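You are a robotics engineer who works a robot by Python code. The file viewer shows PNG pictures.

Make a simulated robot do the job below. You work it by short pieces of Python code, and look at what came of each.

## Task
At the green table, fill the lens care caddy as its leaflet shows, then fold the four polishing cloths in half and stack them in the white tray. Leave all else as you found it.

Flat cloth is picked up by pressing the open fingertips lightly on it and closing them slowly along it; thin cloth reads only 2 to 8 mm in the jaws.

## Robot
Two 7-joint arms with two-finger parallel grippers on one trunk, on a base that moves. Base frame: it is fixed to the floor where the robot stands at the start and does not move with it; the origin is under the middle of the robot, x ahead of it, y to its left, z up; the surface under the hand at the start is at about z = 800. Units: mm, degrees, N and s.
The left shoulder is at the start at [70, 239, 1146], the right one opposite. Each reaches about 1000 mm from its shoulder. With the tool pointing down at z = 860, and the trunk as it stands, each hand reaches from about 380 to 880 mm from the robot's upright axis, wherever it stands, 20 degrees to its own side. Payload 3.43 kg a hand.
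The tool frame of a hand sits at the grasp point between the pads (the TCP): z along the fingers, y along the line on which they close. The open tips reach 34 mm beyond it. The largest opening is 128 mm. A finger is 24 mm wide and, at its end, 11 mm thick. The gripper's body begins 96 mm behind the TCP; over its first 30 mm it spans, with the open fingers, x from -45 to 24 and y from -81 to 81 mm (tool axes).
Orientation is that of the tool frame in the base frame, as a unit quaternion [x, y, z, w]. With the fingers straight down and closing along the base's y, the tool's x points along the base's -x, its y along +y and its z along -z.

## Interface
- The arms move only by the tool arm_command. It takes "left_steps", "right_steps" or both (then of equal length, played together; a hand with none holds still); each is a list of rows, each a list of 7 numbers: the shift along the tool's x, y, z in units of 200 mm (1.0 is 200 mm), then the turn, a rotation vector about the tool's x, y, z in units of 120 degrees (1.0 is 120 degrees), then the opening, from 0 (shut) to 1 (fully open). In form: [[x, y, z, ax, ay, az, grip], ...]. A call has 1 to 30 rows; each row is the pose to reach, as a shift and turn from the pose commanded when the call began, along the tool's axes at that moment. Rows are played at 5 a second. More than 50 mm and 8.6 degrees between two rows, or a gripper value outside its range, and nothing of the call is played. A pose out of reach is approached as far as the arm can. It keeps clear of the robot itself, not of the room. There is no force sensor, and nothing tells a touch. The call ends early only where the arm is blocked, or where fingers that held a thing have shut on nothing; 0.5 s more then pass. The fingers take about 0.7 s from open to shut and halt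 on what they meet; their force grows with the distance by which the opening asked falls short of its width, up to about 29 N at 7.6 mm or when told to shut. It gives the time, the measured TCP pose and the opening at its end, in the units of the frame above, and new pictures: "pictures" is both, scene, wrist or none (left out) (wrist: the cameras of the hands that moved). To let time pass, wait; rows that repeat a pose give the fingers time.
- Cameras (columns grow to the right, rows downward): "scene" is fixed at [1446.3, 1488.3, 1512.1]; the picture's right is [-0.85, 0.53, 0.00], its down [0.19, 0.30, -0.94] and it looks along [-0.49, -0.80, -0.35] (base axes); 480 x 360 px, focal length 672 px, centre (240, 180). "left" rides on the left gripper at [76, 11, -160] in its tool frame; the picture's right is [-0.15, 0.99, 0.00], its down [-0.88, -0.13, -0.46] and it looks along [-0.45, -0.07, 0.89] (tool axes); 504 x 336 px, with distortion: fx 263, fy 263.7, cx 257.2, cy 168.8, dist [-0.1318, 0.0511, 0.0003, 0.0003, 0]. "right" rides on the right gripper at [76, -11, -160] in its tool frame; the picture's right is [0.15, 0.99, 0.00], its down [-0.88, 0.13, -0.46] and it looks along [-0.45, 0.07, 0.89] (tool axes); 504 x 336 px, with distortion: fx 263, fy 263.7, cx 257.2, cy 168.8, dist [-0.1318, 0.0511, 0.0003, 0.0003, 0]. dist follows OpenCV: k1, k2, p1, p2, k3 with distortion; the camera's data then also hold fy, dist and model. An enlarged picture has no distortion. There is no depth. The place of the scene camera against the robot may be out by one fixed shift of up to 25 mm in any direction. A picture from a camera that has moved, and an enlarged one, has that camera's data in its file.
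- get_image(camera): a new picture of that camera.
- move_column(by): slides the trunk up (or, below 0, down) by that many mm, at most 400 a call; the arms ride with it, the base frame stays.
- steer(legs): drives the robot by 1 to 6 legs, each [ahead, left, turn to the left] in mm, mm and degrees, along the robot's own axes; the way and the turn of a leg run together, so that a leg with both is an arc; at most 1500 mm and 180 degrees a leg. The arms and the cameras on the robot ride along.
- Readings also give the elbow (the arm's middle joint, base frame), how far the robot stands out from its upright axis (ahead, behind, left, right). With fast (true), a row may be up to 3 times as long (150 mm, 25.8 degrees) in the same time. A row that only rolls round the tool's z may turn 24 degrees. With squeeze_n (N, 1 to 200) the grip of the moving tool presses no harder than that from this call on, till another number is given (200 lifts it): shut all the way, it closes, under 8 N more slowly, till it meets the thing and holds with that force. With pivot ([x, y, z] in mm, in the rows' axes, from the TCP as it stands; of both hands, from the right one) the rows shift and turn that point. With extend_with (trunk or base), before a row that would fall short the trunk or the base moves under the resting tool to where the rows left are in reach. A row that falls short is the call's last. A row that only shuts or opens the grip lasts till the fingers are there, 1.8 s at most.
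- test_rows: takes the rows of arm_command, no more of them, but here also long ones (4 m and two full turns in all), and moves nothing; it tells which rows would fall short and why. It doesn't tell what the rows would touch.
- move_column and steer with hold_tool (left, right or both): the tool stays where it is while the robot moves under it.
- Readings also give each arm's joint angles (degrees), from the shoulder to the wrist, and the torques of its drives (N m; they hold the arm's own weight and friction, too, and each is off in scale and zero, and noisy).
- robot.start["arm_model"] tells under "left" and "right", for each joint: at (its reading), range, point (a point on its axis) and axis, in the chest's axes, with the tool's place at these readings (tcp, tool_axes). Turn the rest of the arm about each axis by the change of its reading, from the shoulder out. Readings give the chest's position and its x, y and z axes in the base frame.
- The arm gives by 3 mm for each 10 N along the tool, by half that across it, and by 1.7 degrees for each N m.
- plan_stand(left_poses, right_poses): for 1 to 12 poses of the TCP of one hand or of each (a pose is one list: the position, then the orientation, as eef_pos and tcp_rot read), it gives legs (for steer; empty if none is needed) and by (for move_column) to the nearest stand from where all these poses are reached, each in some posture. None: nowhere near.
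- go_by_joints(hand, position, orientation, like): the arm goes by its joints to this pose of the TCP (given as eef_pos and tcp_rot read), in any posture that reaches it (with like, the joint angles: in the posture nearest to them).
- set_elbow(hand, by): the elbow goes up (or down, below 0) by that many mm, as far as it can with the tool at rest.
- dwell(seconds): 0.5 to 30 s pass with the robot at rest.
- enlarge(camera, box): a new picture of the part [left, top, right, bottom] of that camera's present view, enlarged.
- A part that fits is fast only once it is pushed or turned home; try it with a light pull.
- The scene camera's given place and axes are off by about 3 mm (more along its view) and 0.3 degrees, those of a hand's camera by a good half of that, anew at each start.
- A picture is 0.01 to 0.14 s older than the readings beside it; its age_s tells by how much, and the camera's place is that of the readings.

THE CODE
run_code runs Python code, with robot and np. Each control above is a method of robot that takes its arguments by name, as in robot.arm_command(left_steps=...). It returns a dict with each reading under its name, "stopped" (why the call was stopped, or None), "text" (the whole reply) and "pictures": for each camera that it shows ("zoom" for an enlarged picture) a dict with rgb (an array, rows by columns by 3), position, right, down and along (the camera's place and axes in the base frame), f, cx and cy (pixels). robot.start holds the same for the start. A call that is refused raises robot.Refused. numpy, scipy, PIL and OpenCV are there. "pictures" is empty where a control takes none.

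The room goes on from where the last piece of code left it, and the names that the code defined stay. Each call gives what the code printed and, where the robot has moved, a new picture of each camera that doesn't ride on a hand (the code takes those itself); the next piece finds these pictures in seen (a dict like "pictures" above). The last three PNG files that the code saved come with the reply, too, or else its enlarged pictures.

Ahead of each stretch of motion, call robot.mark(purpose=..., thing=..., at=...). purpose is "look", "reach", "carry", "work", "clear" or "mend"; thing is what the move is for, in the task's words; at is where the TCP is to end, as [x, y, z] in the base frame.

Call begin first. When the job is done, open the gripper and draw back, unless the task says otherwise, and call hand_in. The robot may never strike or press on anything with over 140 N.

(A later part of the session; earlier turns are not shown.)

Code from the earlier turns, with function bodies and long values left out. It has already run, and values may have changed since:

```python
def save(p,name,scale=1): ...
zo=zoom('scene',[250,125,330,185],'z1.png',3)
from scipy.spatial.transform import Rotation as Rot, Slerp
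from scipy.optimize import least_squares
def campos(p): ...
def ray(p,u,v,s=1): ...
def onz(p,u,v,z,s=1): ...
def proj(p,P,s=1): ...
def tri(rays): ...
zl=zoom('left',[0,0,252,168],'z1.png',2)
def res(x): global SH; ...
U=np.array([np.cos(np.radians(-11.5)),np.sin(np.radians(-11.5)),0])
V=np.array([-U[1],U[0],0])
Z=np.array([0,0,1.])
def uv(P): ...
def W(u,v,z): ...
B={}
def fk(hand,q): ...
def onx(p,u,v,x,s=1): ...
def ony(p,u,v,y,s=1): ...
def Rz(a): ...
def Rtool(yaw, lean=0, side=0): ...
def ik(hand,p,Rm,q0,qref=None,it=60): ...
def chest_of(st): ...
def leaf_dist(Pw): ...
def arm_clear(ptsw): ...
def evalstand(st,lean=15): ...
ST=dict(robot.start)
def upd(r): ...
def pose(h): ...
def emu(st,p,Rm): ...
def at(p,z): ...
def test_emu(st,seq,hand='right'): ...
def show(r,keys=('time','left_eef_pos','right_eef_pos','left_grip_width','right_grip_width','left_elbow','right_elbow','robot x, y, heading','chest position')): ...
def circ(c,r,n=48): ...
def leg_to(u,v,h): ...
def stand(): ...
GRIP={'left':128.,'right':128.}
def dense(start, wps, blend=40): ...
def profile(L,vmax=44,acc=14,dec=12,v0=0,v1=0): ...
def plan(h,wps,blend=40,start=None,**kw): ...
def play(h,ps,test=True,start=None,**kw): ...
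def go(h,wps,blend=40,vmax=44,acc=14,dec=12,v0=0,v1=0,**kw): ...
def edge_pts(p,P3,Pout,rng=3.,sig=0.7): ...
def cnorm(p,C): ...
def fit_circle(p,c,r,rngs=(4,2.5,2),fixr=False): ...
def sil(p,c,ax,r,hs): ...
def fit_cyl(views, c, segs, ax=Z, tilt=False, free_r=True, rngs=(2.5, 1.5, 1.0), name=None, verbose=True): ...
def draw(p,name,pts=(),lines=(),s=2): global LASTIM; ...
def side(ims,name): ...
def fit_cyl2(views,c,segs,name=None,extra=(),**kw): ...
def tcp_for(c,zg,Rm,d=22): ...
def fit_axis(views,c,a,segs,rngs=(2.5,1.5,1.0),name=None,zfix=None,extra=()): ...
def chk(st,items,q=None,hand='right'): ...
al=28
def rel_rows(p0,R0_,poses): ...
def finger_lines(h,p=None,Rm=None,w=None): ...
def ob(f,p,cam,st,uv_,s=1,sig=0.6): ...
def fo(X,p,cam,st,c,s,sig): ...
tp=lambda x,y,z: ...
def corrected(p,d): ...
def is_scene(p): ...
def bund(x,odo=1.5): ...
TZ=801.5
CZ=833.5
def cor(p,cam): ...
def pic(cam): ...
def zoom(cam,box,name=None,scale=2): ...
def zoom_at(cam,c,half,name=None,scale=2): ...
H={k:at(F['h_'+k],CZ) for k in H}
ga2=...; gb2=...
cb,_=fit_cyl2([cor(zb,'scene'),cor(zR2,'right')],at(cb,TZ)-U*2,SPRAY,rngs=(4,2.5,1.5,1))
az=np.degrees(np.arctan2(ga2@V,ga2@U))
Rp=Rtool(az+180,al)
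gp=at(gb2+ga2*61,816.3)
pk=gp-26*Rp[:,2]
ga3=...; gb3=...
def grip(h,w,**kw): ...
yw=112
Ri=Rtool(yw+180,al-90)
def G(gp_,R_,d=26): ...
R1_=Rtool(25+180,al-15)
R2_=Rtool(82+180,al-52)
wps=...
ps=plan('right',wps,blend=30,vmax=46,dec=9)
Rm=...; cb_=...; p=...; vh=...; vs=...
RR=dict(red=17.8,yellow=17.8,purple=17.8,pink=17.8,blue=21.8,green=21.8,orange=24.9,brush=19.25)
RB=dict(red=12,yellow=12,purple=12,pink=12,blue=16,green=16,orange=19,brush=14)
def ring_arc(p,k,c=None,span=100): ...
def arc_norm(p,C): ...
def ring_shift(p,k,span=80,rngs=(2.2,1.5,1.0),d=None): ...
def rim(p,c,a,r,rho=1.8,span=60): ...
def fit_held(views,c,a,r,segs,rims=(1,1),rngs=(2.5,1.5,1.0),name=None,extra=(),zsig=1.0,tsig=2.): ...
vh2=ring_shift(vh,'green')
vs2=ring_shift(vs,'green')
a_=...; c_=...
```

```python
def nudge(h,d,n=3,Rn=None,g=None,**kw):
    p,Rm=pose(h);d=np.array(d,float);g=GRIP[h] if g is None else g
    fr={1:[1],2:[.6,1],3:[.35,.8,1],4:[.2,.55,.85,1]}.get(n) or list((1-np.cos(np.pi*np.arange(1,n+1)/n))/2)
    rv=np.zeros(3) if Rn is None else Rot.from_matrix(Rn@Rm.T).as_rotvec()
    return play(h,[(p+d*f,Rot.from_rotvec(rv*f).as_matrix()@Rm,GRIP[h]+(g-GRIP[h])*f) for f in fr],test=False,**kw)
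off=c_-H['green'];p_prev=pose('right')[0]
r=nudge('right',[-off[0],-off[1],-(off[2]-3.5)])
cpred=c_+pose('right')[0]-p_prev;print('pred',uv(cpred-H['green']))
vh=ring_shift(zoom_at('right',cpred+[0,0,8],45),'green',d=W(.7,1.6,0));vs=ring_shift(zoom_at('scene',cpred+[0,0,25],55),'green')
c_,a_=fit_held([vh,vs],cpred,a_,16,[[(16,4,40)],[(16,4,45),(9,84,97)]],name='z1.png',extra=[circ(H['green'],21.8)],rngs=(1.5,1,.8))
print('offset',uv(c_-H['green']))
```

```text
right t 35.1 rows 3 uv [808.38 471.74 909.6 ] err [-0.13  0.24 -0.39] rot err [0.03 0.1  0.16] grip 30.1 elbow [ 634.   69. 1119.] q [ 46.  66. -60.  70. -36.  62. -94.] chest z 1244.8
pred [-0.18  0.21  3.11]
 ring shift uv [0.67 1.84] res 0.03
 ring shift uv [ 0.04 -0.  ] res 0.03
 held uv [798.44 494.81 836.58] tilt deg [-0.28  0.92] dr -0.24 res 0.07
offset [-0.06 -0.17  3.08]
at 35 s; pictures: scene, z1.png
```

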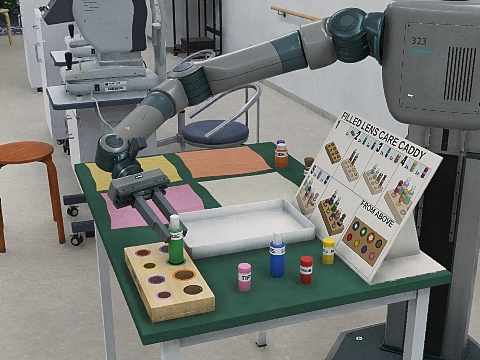

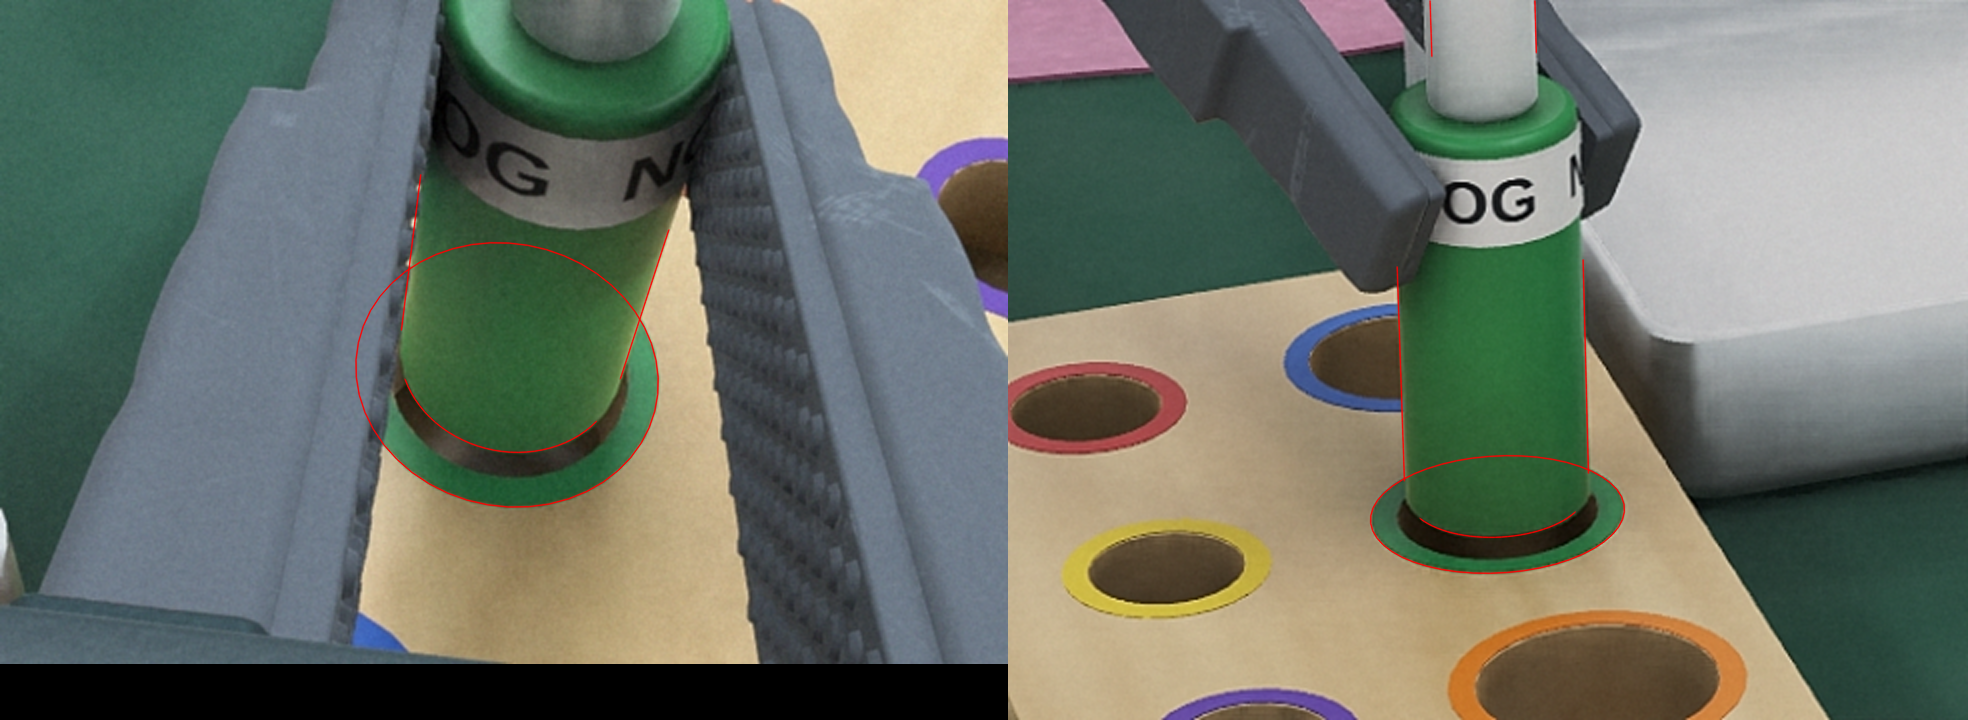

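```python
tq0=np.array(ST['right_joint torques']);p_prev=pose('right')[0]
r=nudge('right',[0,0,-29],n=7)
print('dz',pose('right')[0]-p_prev,'torques',tq0,ST['right_joint torques'])
vs=zoom_at('scene',at(H['green'],860),55,'z1.png');ring_shift(vs,'green');ring_shift(zoom_at('scene',H['pink'],30),'pink');
```

```text
right t 36.8 rows 7 uv [808.44 471.95 882.7 ] err [0.1 0.2 2.1] rot err [0. 0. 0.] grip 30.1 elbow [ 632.   78. 1104.] q [ 44.  64. -59.  66. -36.  62. -97.] chest z 1244.9
dz [  0.1   0.2 -26.9] torques [16.51 16.44  9.31  1.34  1.26  0.36  0.45] [15.02, 15.53, 8.1, 0.2, 0.58, 0.41, 0.45]
 ring shift uv [ 0.02 -0.03] res 0.04
 ring shift uv [0.12 0.08] res 0.1
at 37 s; pictures: scene, z1.png
```

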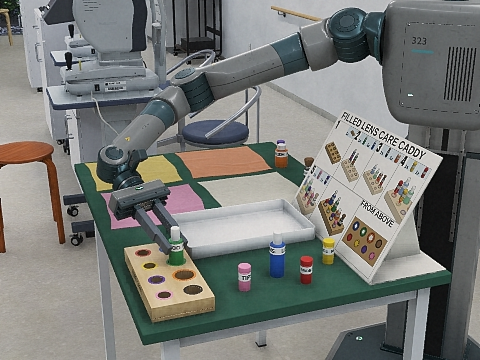

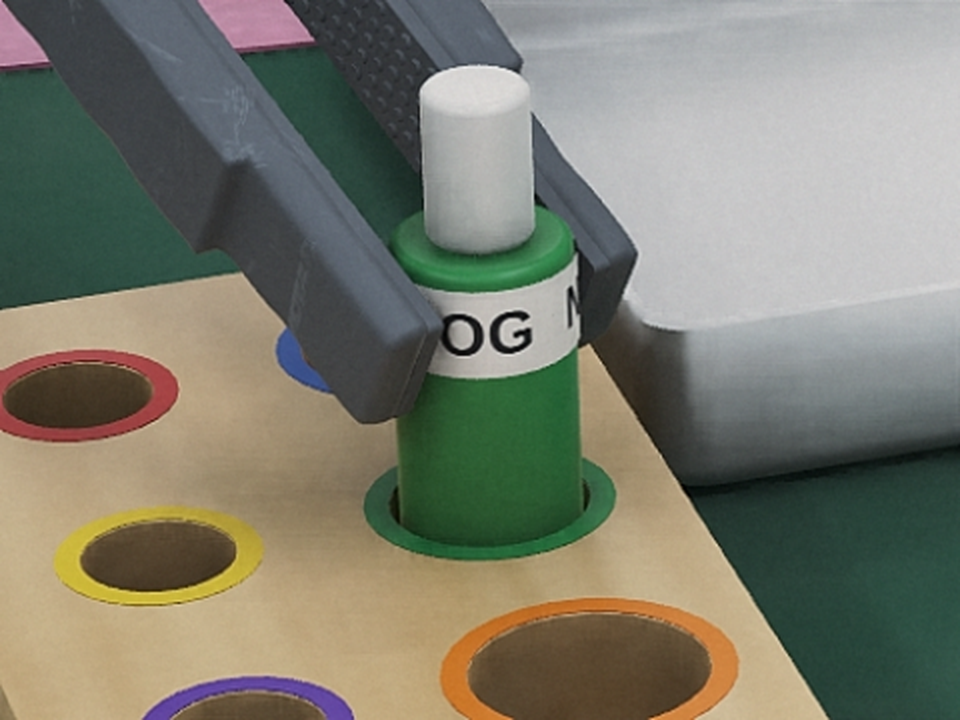

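```python
p,Rm=pose('right')
robot.mark(purpose='clear',thing='green bottle',at=list(p-Rm[:,2]*45+[0,0,40]))
Rb=Rtool(20,15);pb=tcp_for(cb,TZ+65,Rb)
wps=[(p-Rm[:,2]*40+[0,0,25],Rm,60),(W(815,440,985),Rtool(-62,-48),66),(W(720,510,1015),Rtool(-20,-10),70),(pb+[0,0,105],Rb,70)]
GRIP['right']=54;ps=plan('right',wps,blend=30,vmax=44,dec=9);print(len(ps),robot.test_rows(right_steps=rel_rows(*pose('right'),ps[:30]))['text'])
grip('right',54)
r=play('right',ps[:4],test=False) if 0 else None
robot.mark(purpose='reach',thing='blue bottle',at=list(pb))
r=play('right',ps)
vh=zoom_at('right',at(cb,850),70);vs=zoom_at('scene',at(cb,855),60)
cb2,_=fit_cyl2([vh,vs],cb,[[(16,8,52),(9,84,97)],[(16,8,52),(9,84,97)]],name='z1.png')
```

```text
20 every row is in reach
grip 54.1 None 37.4
right t 42.6 rows 20 uv [589.58 565.09 992.6 ] err [-0.55 -0.84 -0.15] rot err [-0.19 -0.1   0.03] grip 69.1 elbow [ 682.  241. 1197.] q [  80.   47.  -82.  125. -110.   98.  -79.] chest z 1245.8
fit uv [595.43 568.17 801.5 ] tilt u,v deg [-0.  0.] dr 0.04 res 0.08
at 43 s; pictures: scene, z1.png
```

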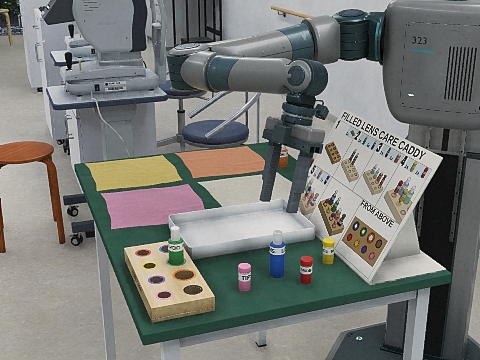

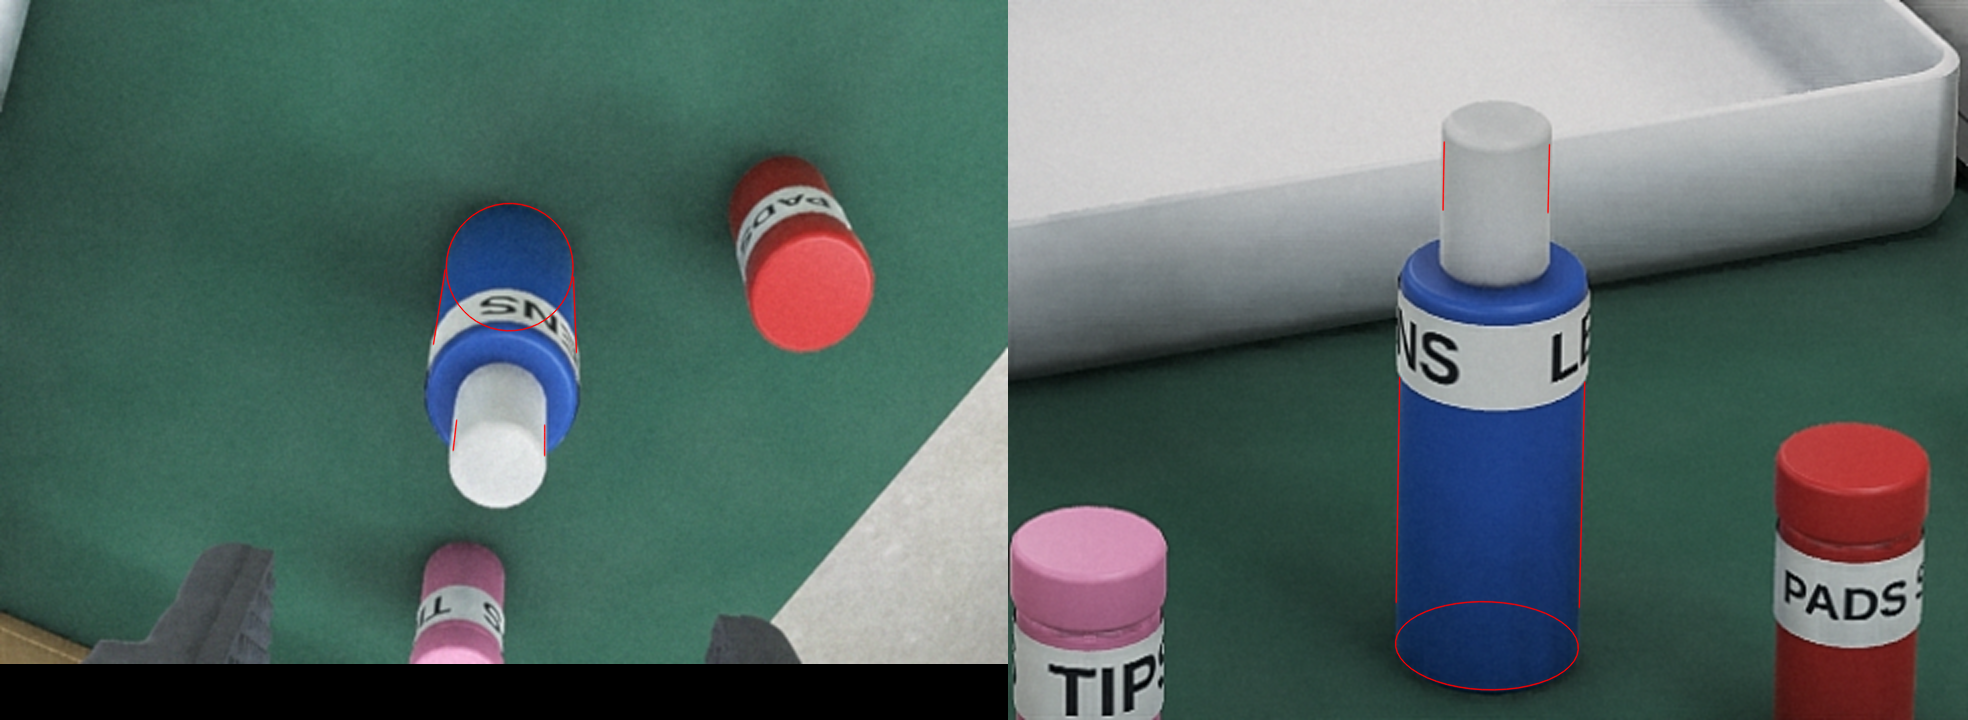

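```python
pb=tcp_for(cb2,TZ+66,Rb)
r=go('right',[(pb+[0,0,50],Rb,60),(pb,Rb,56)],vmax=26,acc=10,dec=6)
vh=zoom_at('right',at(cb,850),55);vs=zoom_at('scene',at(cb,850),60)
cb3,ab3=fit_held([vh,vs],cb2,Z,16,[[(16,4,35),(9.6,84,97)],[(16,4,40)]],name='z1.png',extra=finger_lines('right'),tsig=.01)
p,Rm=pose('right');print(Rm.T@(cb3+66*Z-p))
```

```text
right t 44.3 rows 7 uv [589.85 566.26 889.2 ] err [-0.22  0.09  0.45] rot err [ 0.06 -0.22 -0.04] grip 57.3 elbow [ 672.  237. 1142.] q [  70.   46.  -87.  122. -122.   90.  -80.] chest z 1245.9
 held uv [595.4  568.07 800.34] tilt deg [ 0. -0.] dr -0.06 res 0.09
[ 0.37 -0.21 23.59]
at 44 s; pictures: scene, z1.png
```

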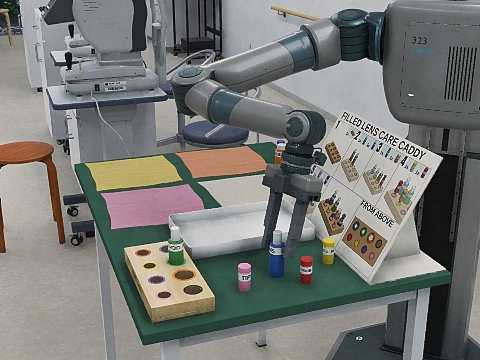

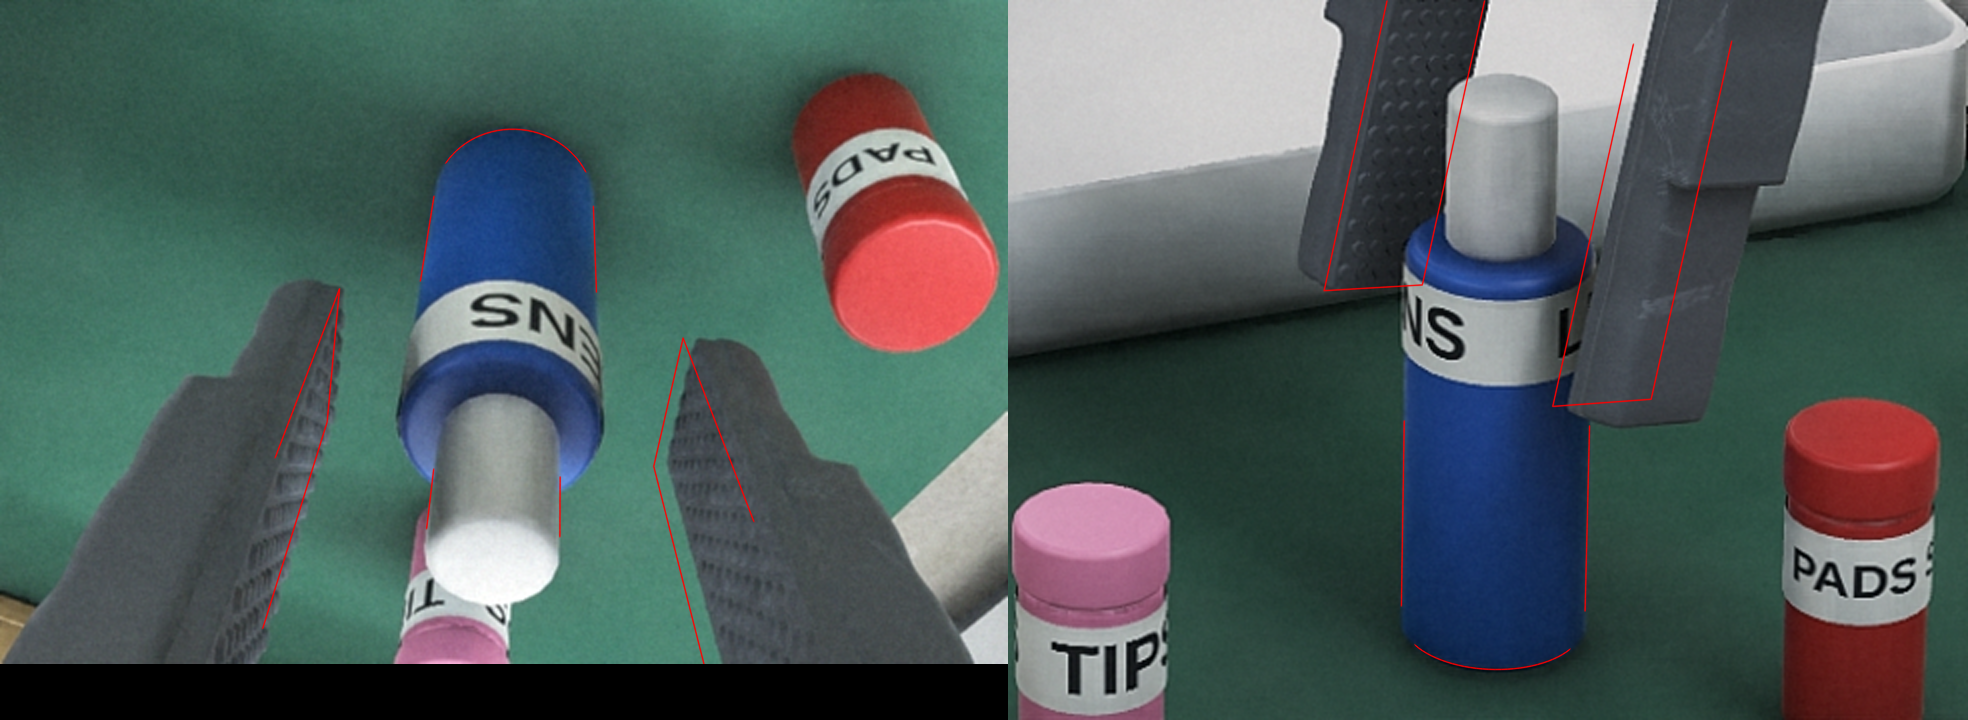

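```python
HELD={}
def take(c,h='right',**kw):
    p,Rm=pose(h);r=grip(h,0,**kw);p,Rm=pose(h);o=Rm.T@(c-p);a=Rm.T@Z
    HELD['o']=np.array([o[0],0.,o[2]]);HELD['a']=np.array([a[0],0,a[2]])/np.hypot(a[0],a[2]);return ST[h+'_grip_width']
def tcp_of(cbot,R_): return np.array(cbot)-R_@HELD['o']
def held_pred(h='right'):
    p,Rm=pose(h);return p+Rm@HELD['o'],Rm@HELD['a']
w=take(at(cb3,TZ-.5),squeeze_n=15)
assert 28<w<34
Rh=Rtool(18,15)
robot.mark(purpose='carry',thing='blue bottle',at=list(tcp_of(at(H['blue'],810),Rh)))
r=go('right',[(tcp_of(at(cb3,885),Rb),Rb,0),(tcp_of(W(720,440,895),Rh),Rh,0),(tcp_of(at(H['blue'],885),Rh),Rh,0),(tcp_of(at(H['blue'],CZ+11),Rh),Rh,0)],blend=30,vmax=38,acc=10,dec=6)
def measure(k,segs_h,segs_s,rims=(1,1),span=70,half=42,sshift=False,rngs=(2.5,1.5,1,.8)):
    c,a=held_pred()
    vh=ring_shift(zoom_at('right',c+[0,0,6],half),k,span=span);vs=zoom_at('scene',c+[0,0,22],50)
    if sshift: vs=ring_shift(vs,k)
    c_,a_=fit_held([vh,vs],c,a,RB[k],[segs_h,segs_s],rims=rims,name='z1.png',extra=[circ(H[k],RR[k])],rngs=rngs,tsig=.7,zsig=.7)
    print('offset',uv(c_-H[k]),'kin',uv(c-H[k]));return c_,a_
c_,a_=measure('blue',[(16,4,35),(9.6,84,97)],[(16,4,45),(9.6,84,97)])
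```

```text
grip 30.4 None 46.2
right t 49.9 rows 15 uv [793.97 429.21 931.7 ] err [ 0.52 -0.26 -0.33] rot err [-0.26  0.14 -0.17] grip 30.4 elbow [ 657.   82. 1200.] q [  75.   68.  -83.  106. -111.   78. -113.] chest z 1245.6
 ring shift uv [0.38 0.46] res 0.06
 held uv [798.81 431.14 842.8 ] tilt deg [0.41 0.72] dr -0.08 res 0.11
offset [0.6  0.22 9.3 ] kin [ 0.44 -0.6  10.65]
at 50 s; pictures: scene, z1.png
```

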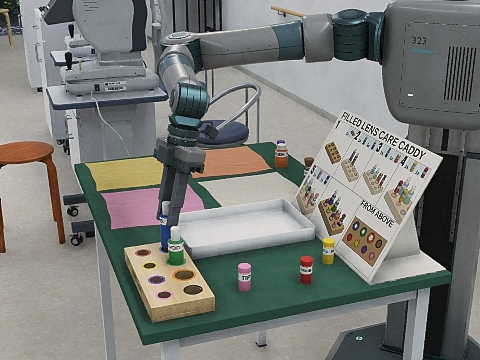

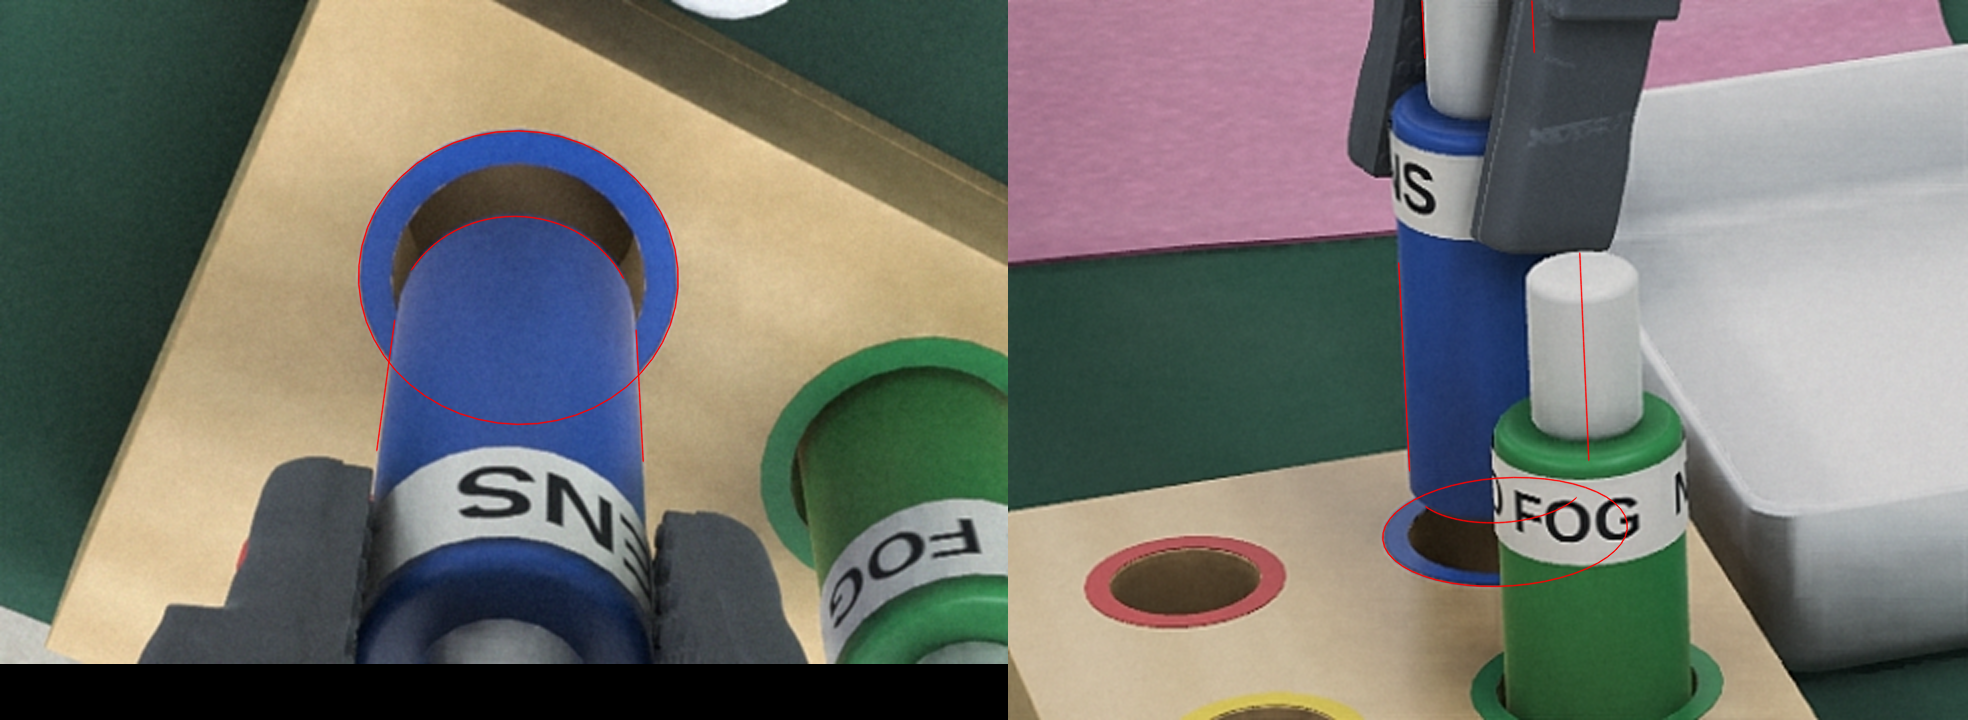

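```python
def insert(k,c_,extra=1.0,h='right'):
    p,Rm=pose(h);c,a=held_pred(h);off=c_-H[k];dz=c[2]-(TZ-.5+8)+extra;h0=c[2]-CZ
    zs=[h0*.2,h0*.5,h0*.75,h0,h0+3.5]+list(np.linspace(h0+3.5,dz,6)[1:-1]+[0,1,1.5,2])+[dz]
    fr=[.6,1,1,1,1,1,1,1,1,1]
    tq0=np.array(ST[h+'_joint torques'])
    r=play(h,[(p+[-off[0]*f,-off[1]*f,-z],Rm,0) for z,f in zip(zs,fr)],test=False)
    print('dtorque',np.array(ST[h+'_joint torques'])-tq0,'bottom z',held_pred(h)[0][2])
    zoom_at('scene',at(H[k],850),60,'z1.png');ring_shift(zoom_at('scene',H['pink'],30),'pink')
insert('blue',c_)
save(pic('right'),'r.png',2)
```

```text
right t 52.2 rows 10 uv [792.36 430.11 898.4 ] err [-0.77  1.3   2.85] rot err [ 0.14 -0.22 -0.1 ] grip 30.4 elbow [ 657.   86. 1188.] q [  71.   68.  -84.  105. -114.   75. -112.] chest z 1245.7
dtorque [-3.7   0.55 -2.48  0.61  0.38 -0.2   0.03] bottom z 810.874716180403
 ring shift uv [0.12 0.06] res 0.09
at 52 s; pictures: scene, z1.png, r.png
```

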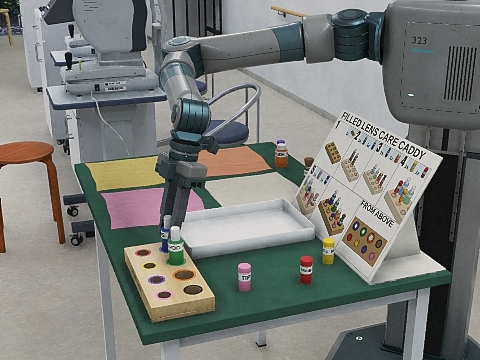

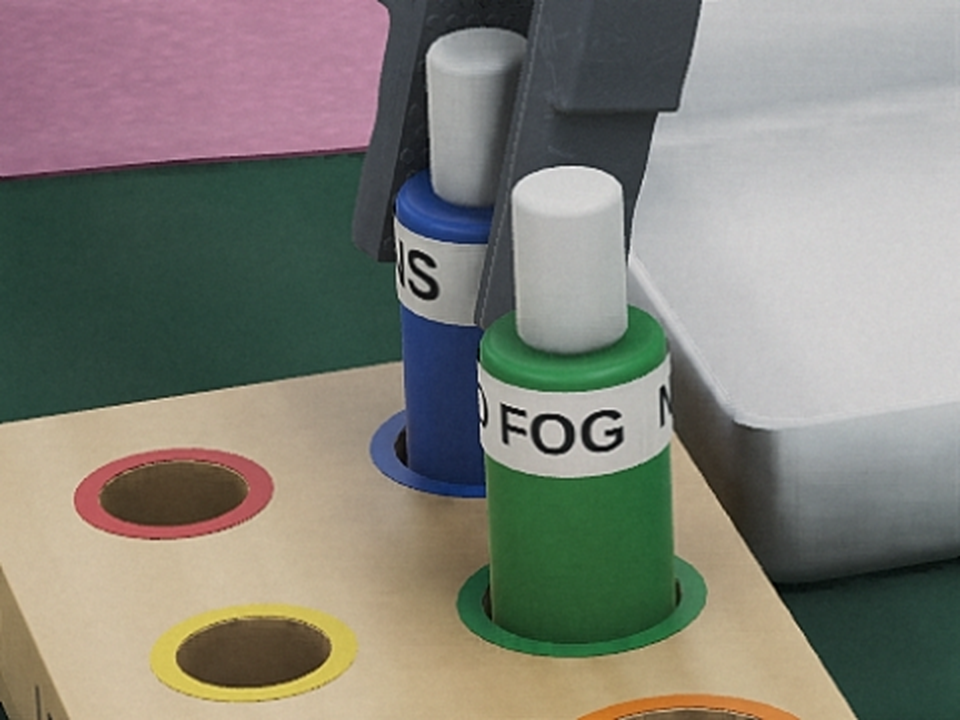

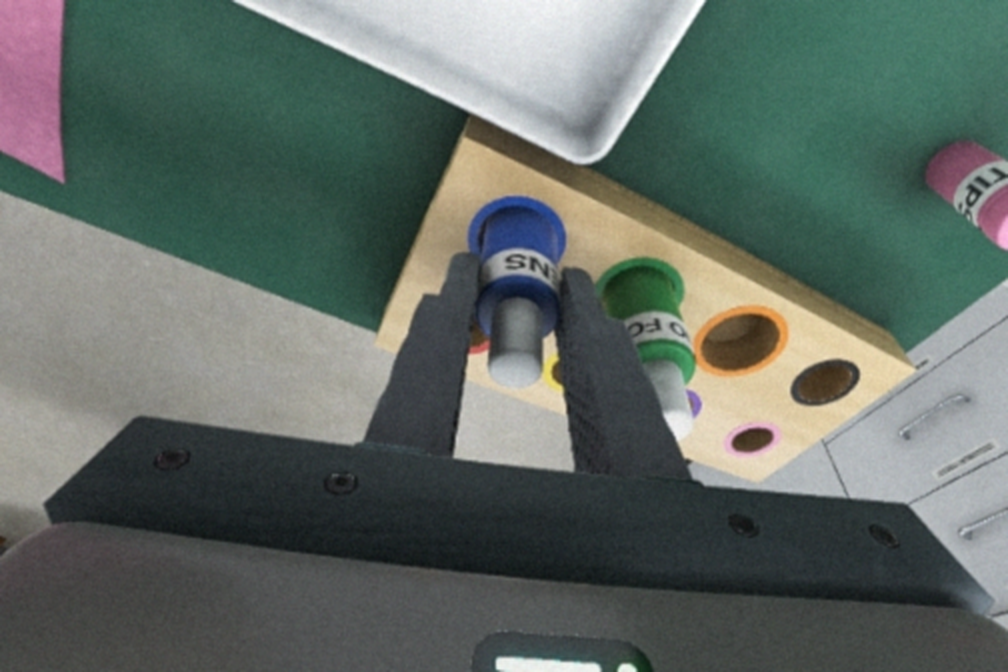

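```python
def ride(st_from,st_to,p,Rm):
    c1,R1c=chest_of(st_from);c2,R2c=chest_of(st_to);return c2+R2c@R1c.T@(p-c1),R2c@R1c.T@Rm
st1=(-90,620,30,99.5)
pm,Rmid=ride(st1,stand(),W(560,150,1010),Rtool(-28,15));print(uv(pm))
p,Rm=pose('right')
robot.mark(purpose='clear',thing='blue bottle',at=list(p+[0,0,95]))
grip('right',46)
robot.mark(purpose='reach',thing='brush',at=list(at(B['brush'],880)))
r=go('right',[(p+[0,0,100],Rm,50),(pm,Rmid,64)],blend=25,vmax=44,acc=9,dec=12)
x0=list(ST['robot x, y, heading'])
l1=leg_to(-80,490,37);w=W(-80,490,0);ST['robot x, y, heading']=[w[0],w[1],37-11.5];l2=leg_to(*st1[:3]);ST['robot x, y, heading']=x0
R6=pic('right')
r=upd(robot.steer(legs=[l1,l2]));show(r);print(stand(),uv(pose('right')[0]))
R7=pic('right');save(R7,'r.png',2)
zoom_at('scene',at(H['green'],860),90,'z1.png');
```

```text
[ 783.74   63.3  1010.2 ]
grip 46.4 None 53.0
right t 56.4 rows 14 uv [ 783.54   62.67 1009.6 ] err [-0.33 -0.58 -0.6 ] rot err [ 0.05  0.29 -0.09] grip 62.4 elbow [ 469. -144. 1277.] q [  76.  110.  -82.  111. -101.   76. -118.] chest z 1245.6
stopped: None {'time': 59.5, 'left_eef_pos': [328.6, 1050.7, 1160.9], 'right_eef_pos': [582.9, 30.6, 1009.8], 'left_grip_width': 128.0, 'right_grip_width': 62.4, 'left_elbow': [82.0, 1280.0, 1353.0], 'right_elbow': [208.0, -15.0, 1278.0], 'robot x, y, heading': [37.4, 619.8, 18.4], 'chest position': [42.0, 616.8, 1245.6]}
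[-86.92 614.81  29.9   99.6 ] [ 565.1  146.2 1009.8]
at 60 s; pictures: scene, r.png, z1.png
```

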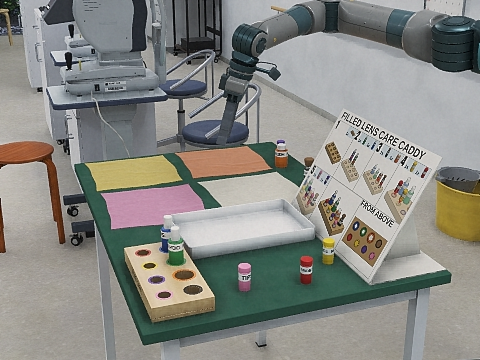

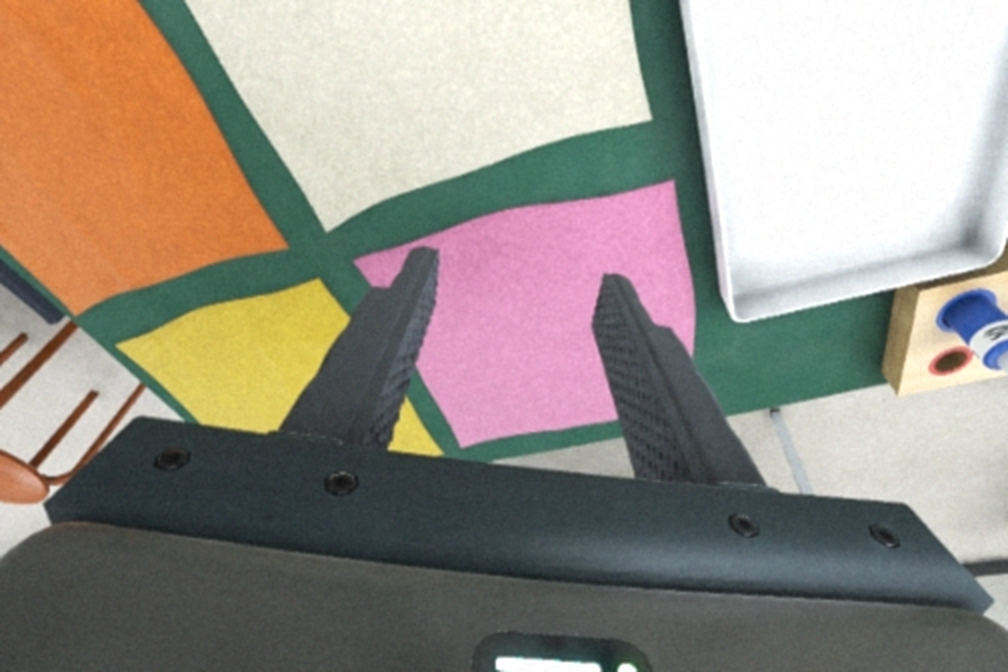

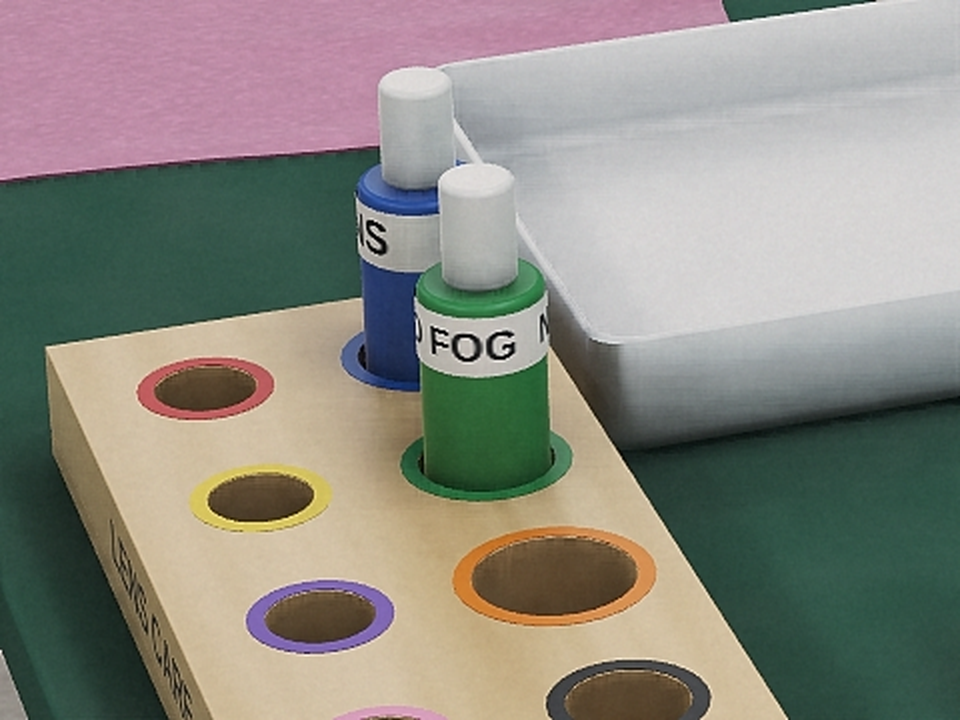

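```python
import itertools
HP=np.array(list(itertools.product((-48,0,30),(-85,-40,0,40,85),(-96,-126,-155)))+list(itertools.product((60,108),(-32,0,32),(-150,-200)))+list(itertools.product((-55,0,55),(-55,0,55),(-200,-236,-280)))+list(itertools.product((-12,12),(-50,50),(34,-30))),float)
def hand_clear(p,Rm): return leaf_dist(p+HP@Rm.T).min()
Xb,e=tri([ray(cor(zo,'scene'),1066,610,3),ray(cor(zl,'left'),160,268,2)]);print(uv(Xb),e)
cbr=at(Xb,TZ)
for yw in (-55,-40,-25):
    Rb=Rtool(yw,15);pb=tcp_for(cbr,TZ+45,Rb);print(yw,[round(hand_clear(pb+[0,0,dz],Rb)) for dz in (0,50,100,130)])
    chk(stand(),[('over',pb+[0,0,110],Rb),('at',pb,Rb)])
    print(robot.test_rows(right_steps=rel_rows(*pose('right'),[(pb+[0,0,110],Rb,60),(pb,Rb,60)]))['text'])
```

```text
[302.74 112.01 884.5 ] [0.8, 0.8]
-55 [24, 40, 43, 62]
   over [  65.  141.  -97.  141. -113.   61.  -86.] 0.0 margin 3.0 clear 117 elbow [  -3.   42. 1370.] wrist [ 264.  167. 1206.]
   at [  66.  129. -117.  136. -135.   52.  -69.] 0.0 margin 8.0 clear 47 elbow [  70.   21. 1331.] wrist [ 264.  167. 1096.]
every row is in reach
-40 [37, 37, 49, 57]
   over [  63.  143.  -98.  141. -113.   54. -102.] 0.0 margin 3.0 clear 125 elbow [ -15.   50. 1386.] wrist [ 252.  155. 1206.]
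   at [  68.  132. -119.  136. -136.   48.  -87.] 0.0 margin 8.0 clear 61 elbow [  44.   23. 1328.] wrist [ 252.  155. 1096.]
every row is in reach
-25 [53, 41, 45, 49]
   over [  56.  144.  -99.  139. -111.   42. -119.] 0.0 margin 3.0 clear 136 elbow [  -6.   63. 1422.] wrist [ 242.  140. 1206.]
   at [  66.  133. -120.  134. -135.   41. -104.] 0.0 margin 10.0 clear 77 elbow [  37.   26. 1339.] wrist [ 242.  140. 1096.]
every row is in reach
at 60 s; pictures: scene
```

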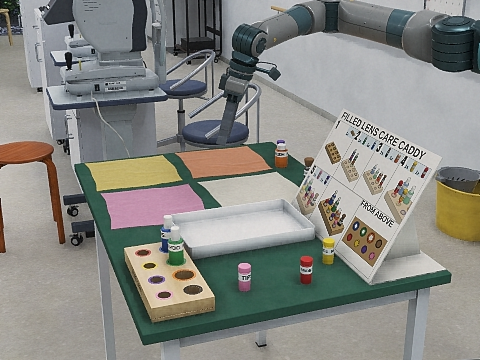

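```python
Rb=Rtool(-25,15);pb=tcp_for(cbr,TZ+45,Rb)
ps=plan('right',[(W(440,95,995),Rb,62),(pb+[0,0,105],Rb,62)],blend=50,vmax=36,acc=10,dec=7);print(min(hand_clear(p,R_) for p,R_,g in ps))
r=play('right',ps)
vh=zoom_at('right',at(cbr,845),60,'z2.png');vs=zoom_at('scene',at(cbr,860),50)
cbr2,_=fit_held([vh,vs],cbr,Z,14,[[(14,4,30)],[(14,28,45)]],rims=(1,0),name='z1.png',tsig=.01,zsig=.3,rngs=(4,2.5,1.5,1))
R8=pic('right');save(R8,'r.png',2)
```

```text
45.808538253479966
right t 63.1 rows 12 uv [297.72 114.15 972.2 ] err [ 0.09 -0.29 -0.55] rot err [-0.01  0.13  0.28] grip 62.4 elbow [ -55.   49. 1335.] q [  74.  146. -100.  139. -109.   58. -126.] chest z 1245.1
 held uv [302.72 114.24 800.47] tilt deg [0. 0.] dr -0.99 res 0.09
at 63 s; pictures: scene, z2.png, z1.png, r.png
```

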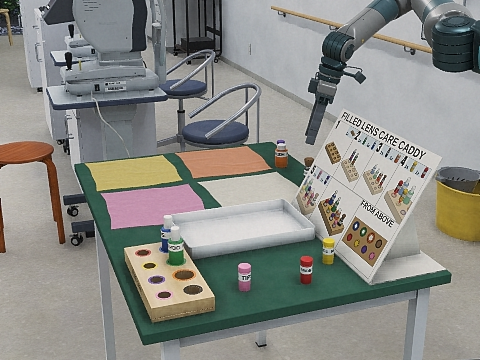

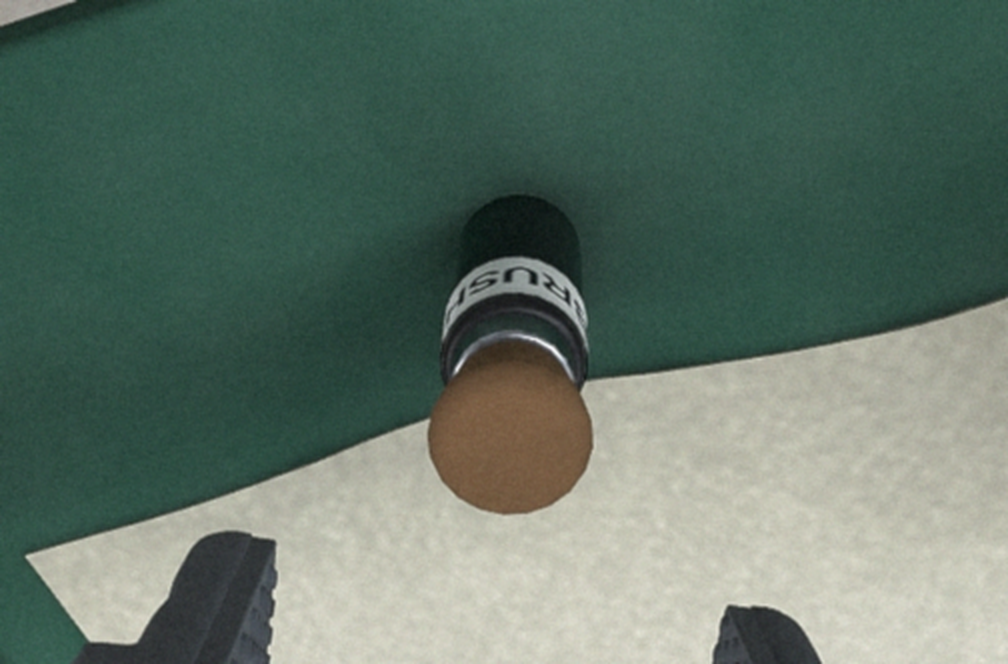

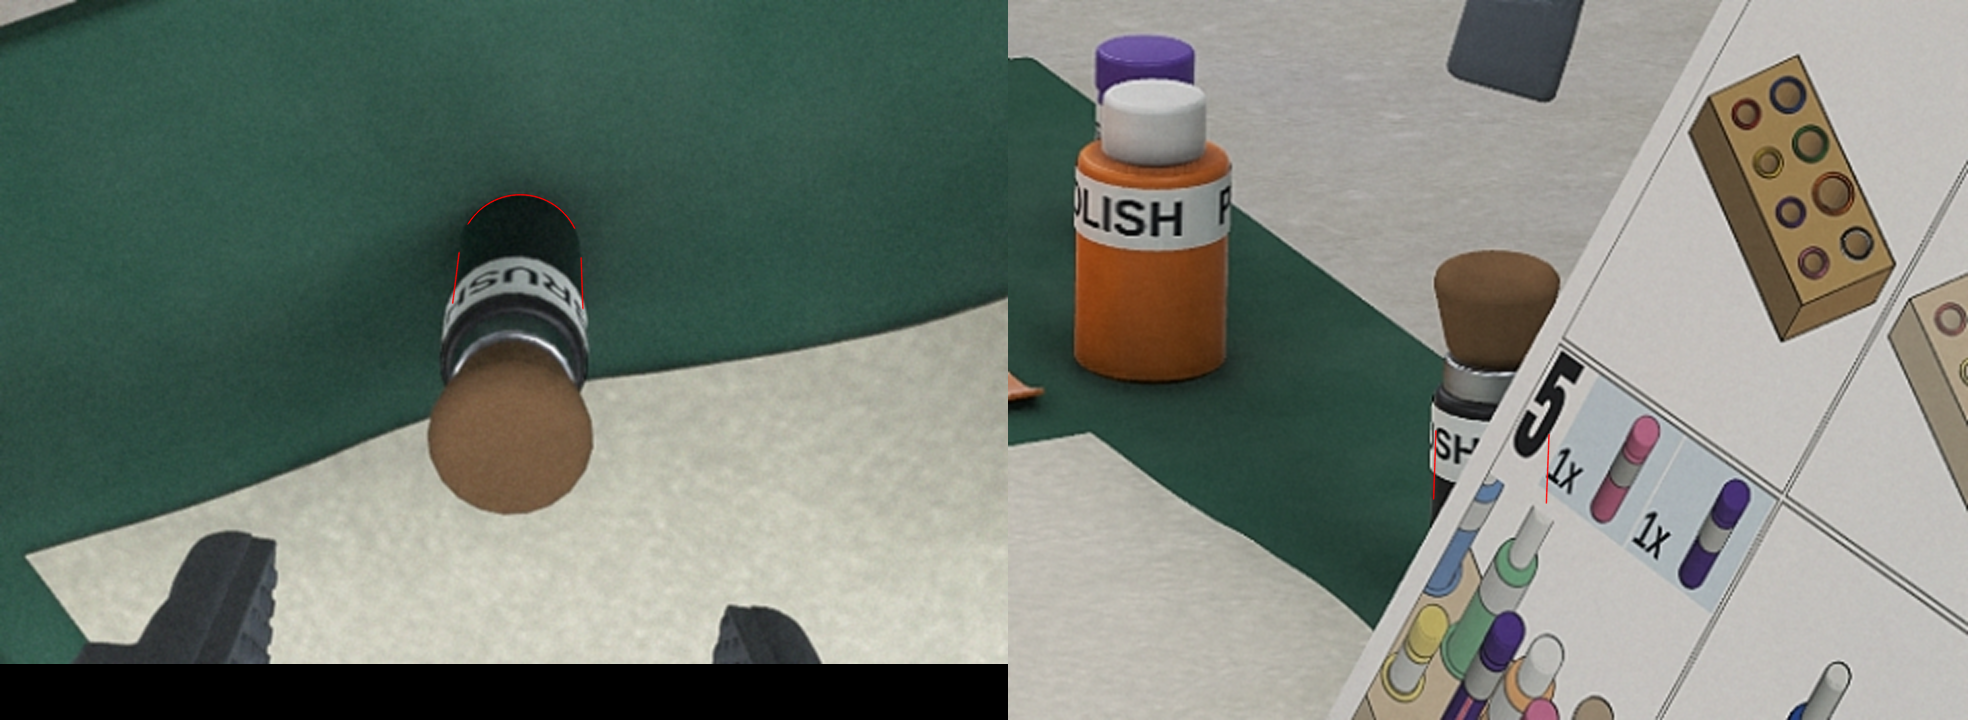

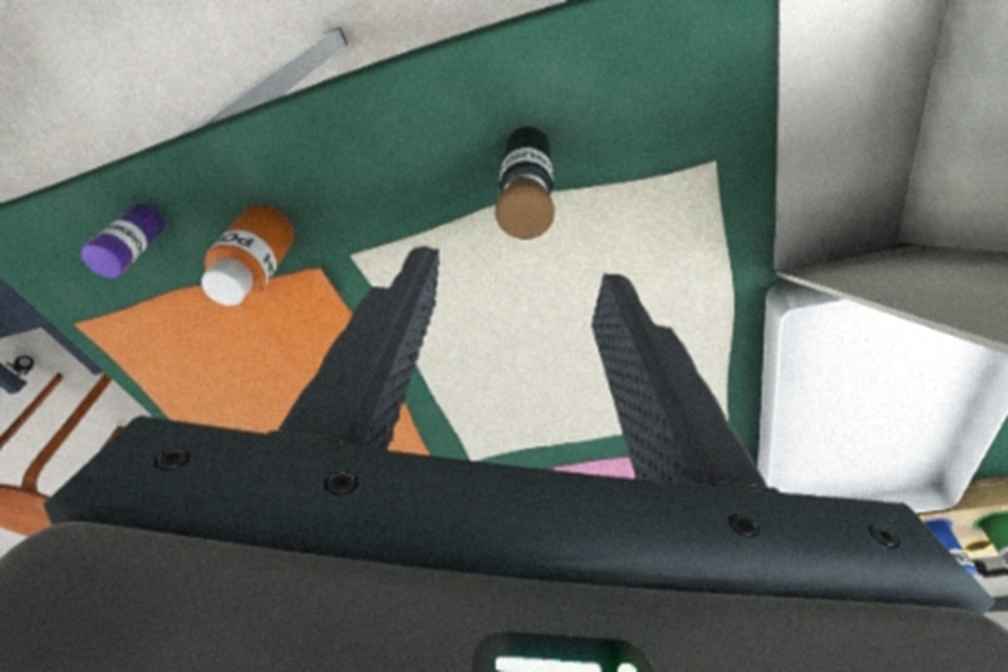

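```python
vo=zoom_at('right',W(290,-110,830),85);so_=zoom_at('scene',W(300,-90,840),55)
Xo,e=tri([ray(R8,226,283,2),ray(cor(zo,'scene'),570,352,3)]);Xp,e2=tri([ray(R8,102,260,2),ray(cor(zo,'scene'),556,288,3)]);print(uv(Xo),e,uv(Xp),e2)
co,_=fit_held([vo,so_],at(Xo,TZ),Z,19,[[(19,4,35)],[(19,4,35)]],name='z2.png',tsig=.01,zsig=.3,rngs=(3,2.5,1.5,1))
cpu=at(Xp,TZ)
pb=tcp_for(cbr2,TZ+47,Rb)
r=go('right',[(pb+[0,0,50],Rb,58),(pb,Rb,54)],vmax=26,acc=10,dec=6)
vh=zoom_at('right',at(cbr,835),50);vs=zoom_at('scene',at(cbr,860),50)
cbr3,_=fit_held([vh,vs],cbr2,Z,13.4,[[(13.4,4,25)],[(13.4,28,45)]],rims=(1,0),name='z1.png',tsig=.01,zsig=.3,extra=finger_lines('right'))
p,Rm=pose('right');print(Rm.T@(cbr3+47*Z-p))
```

```text
[305.59 -71.16 870.7 ] [2.7, 2.7] [ 273.07 -153.99  855.7 ] [1.2, 1.2]
 held uv [306.39 -73.34 802.23] tilt deg [ 0. -0.] dr 0.13 res 0.13
right t 64.9 rows 7 uv [298.02 117.17 869.9 ] err [0.56 0.42 0.15] rot err [-0.21 -0.3  -0.19] grip 53.4 elbow [  -4.   27. 1299.] q [  77.  138. -121.  135. -131.   48. -112.] chest z 1245.5
 held uv [302.15 114.09 801.56] tilt deg [-0. -0.] dr -0.32 res 0.07
[ 0.79 -1.03 21.92]
at 65 s; pictures: scene, z2.png, z1.png
```

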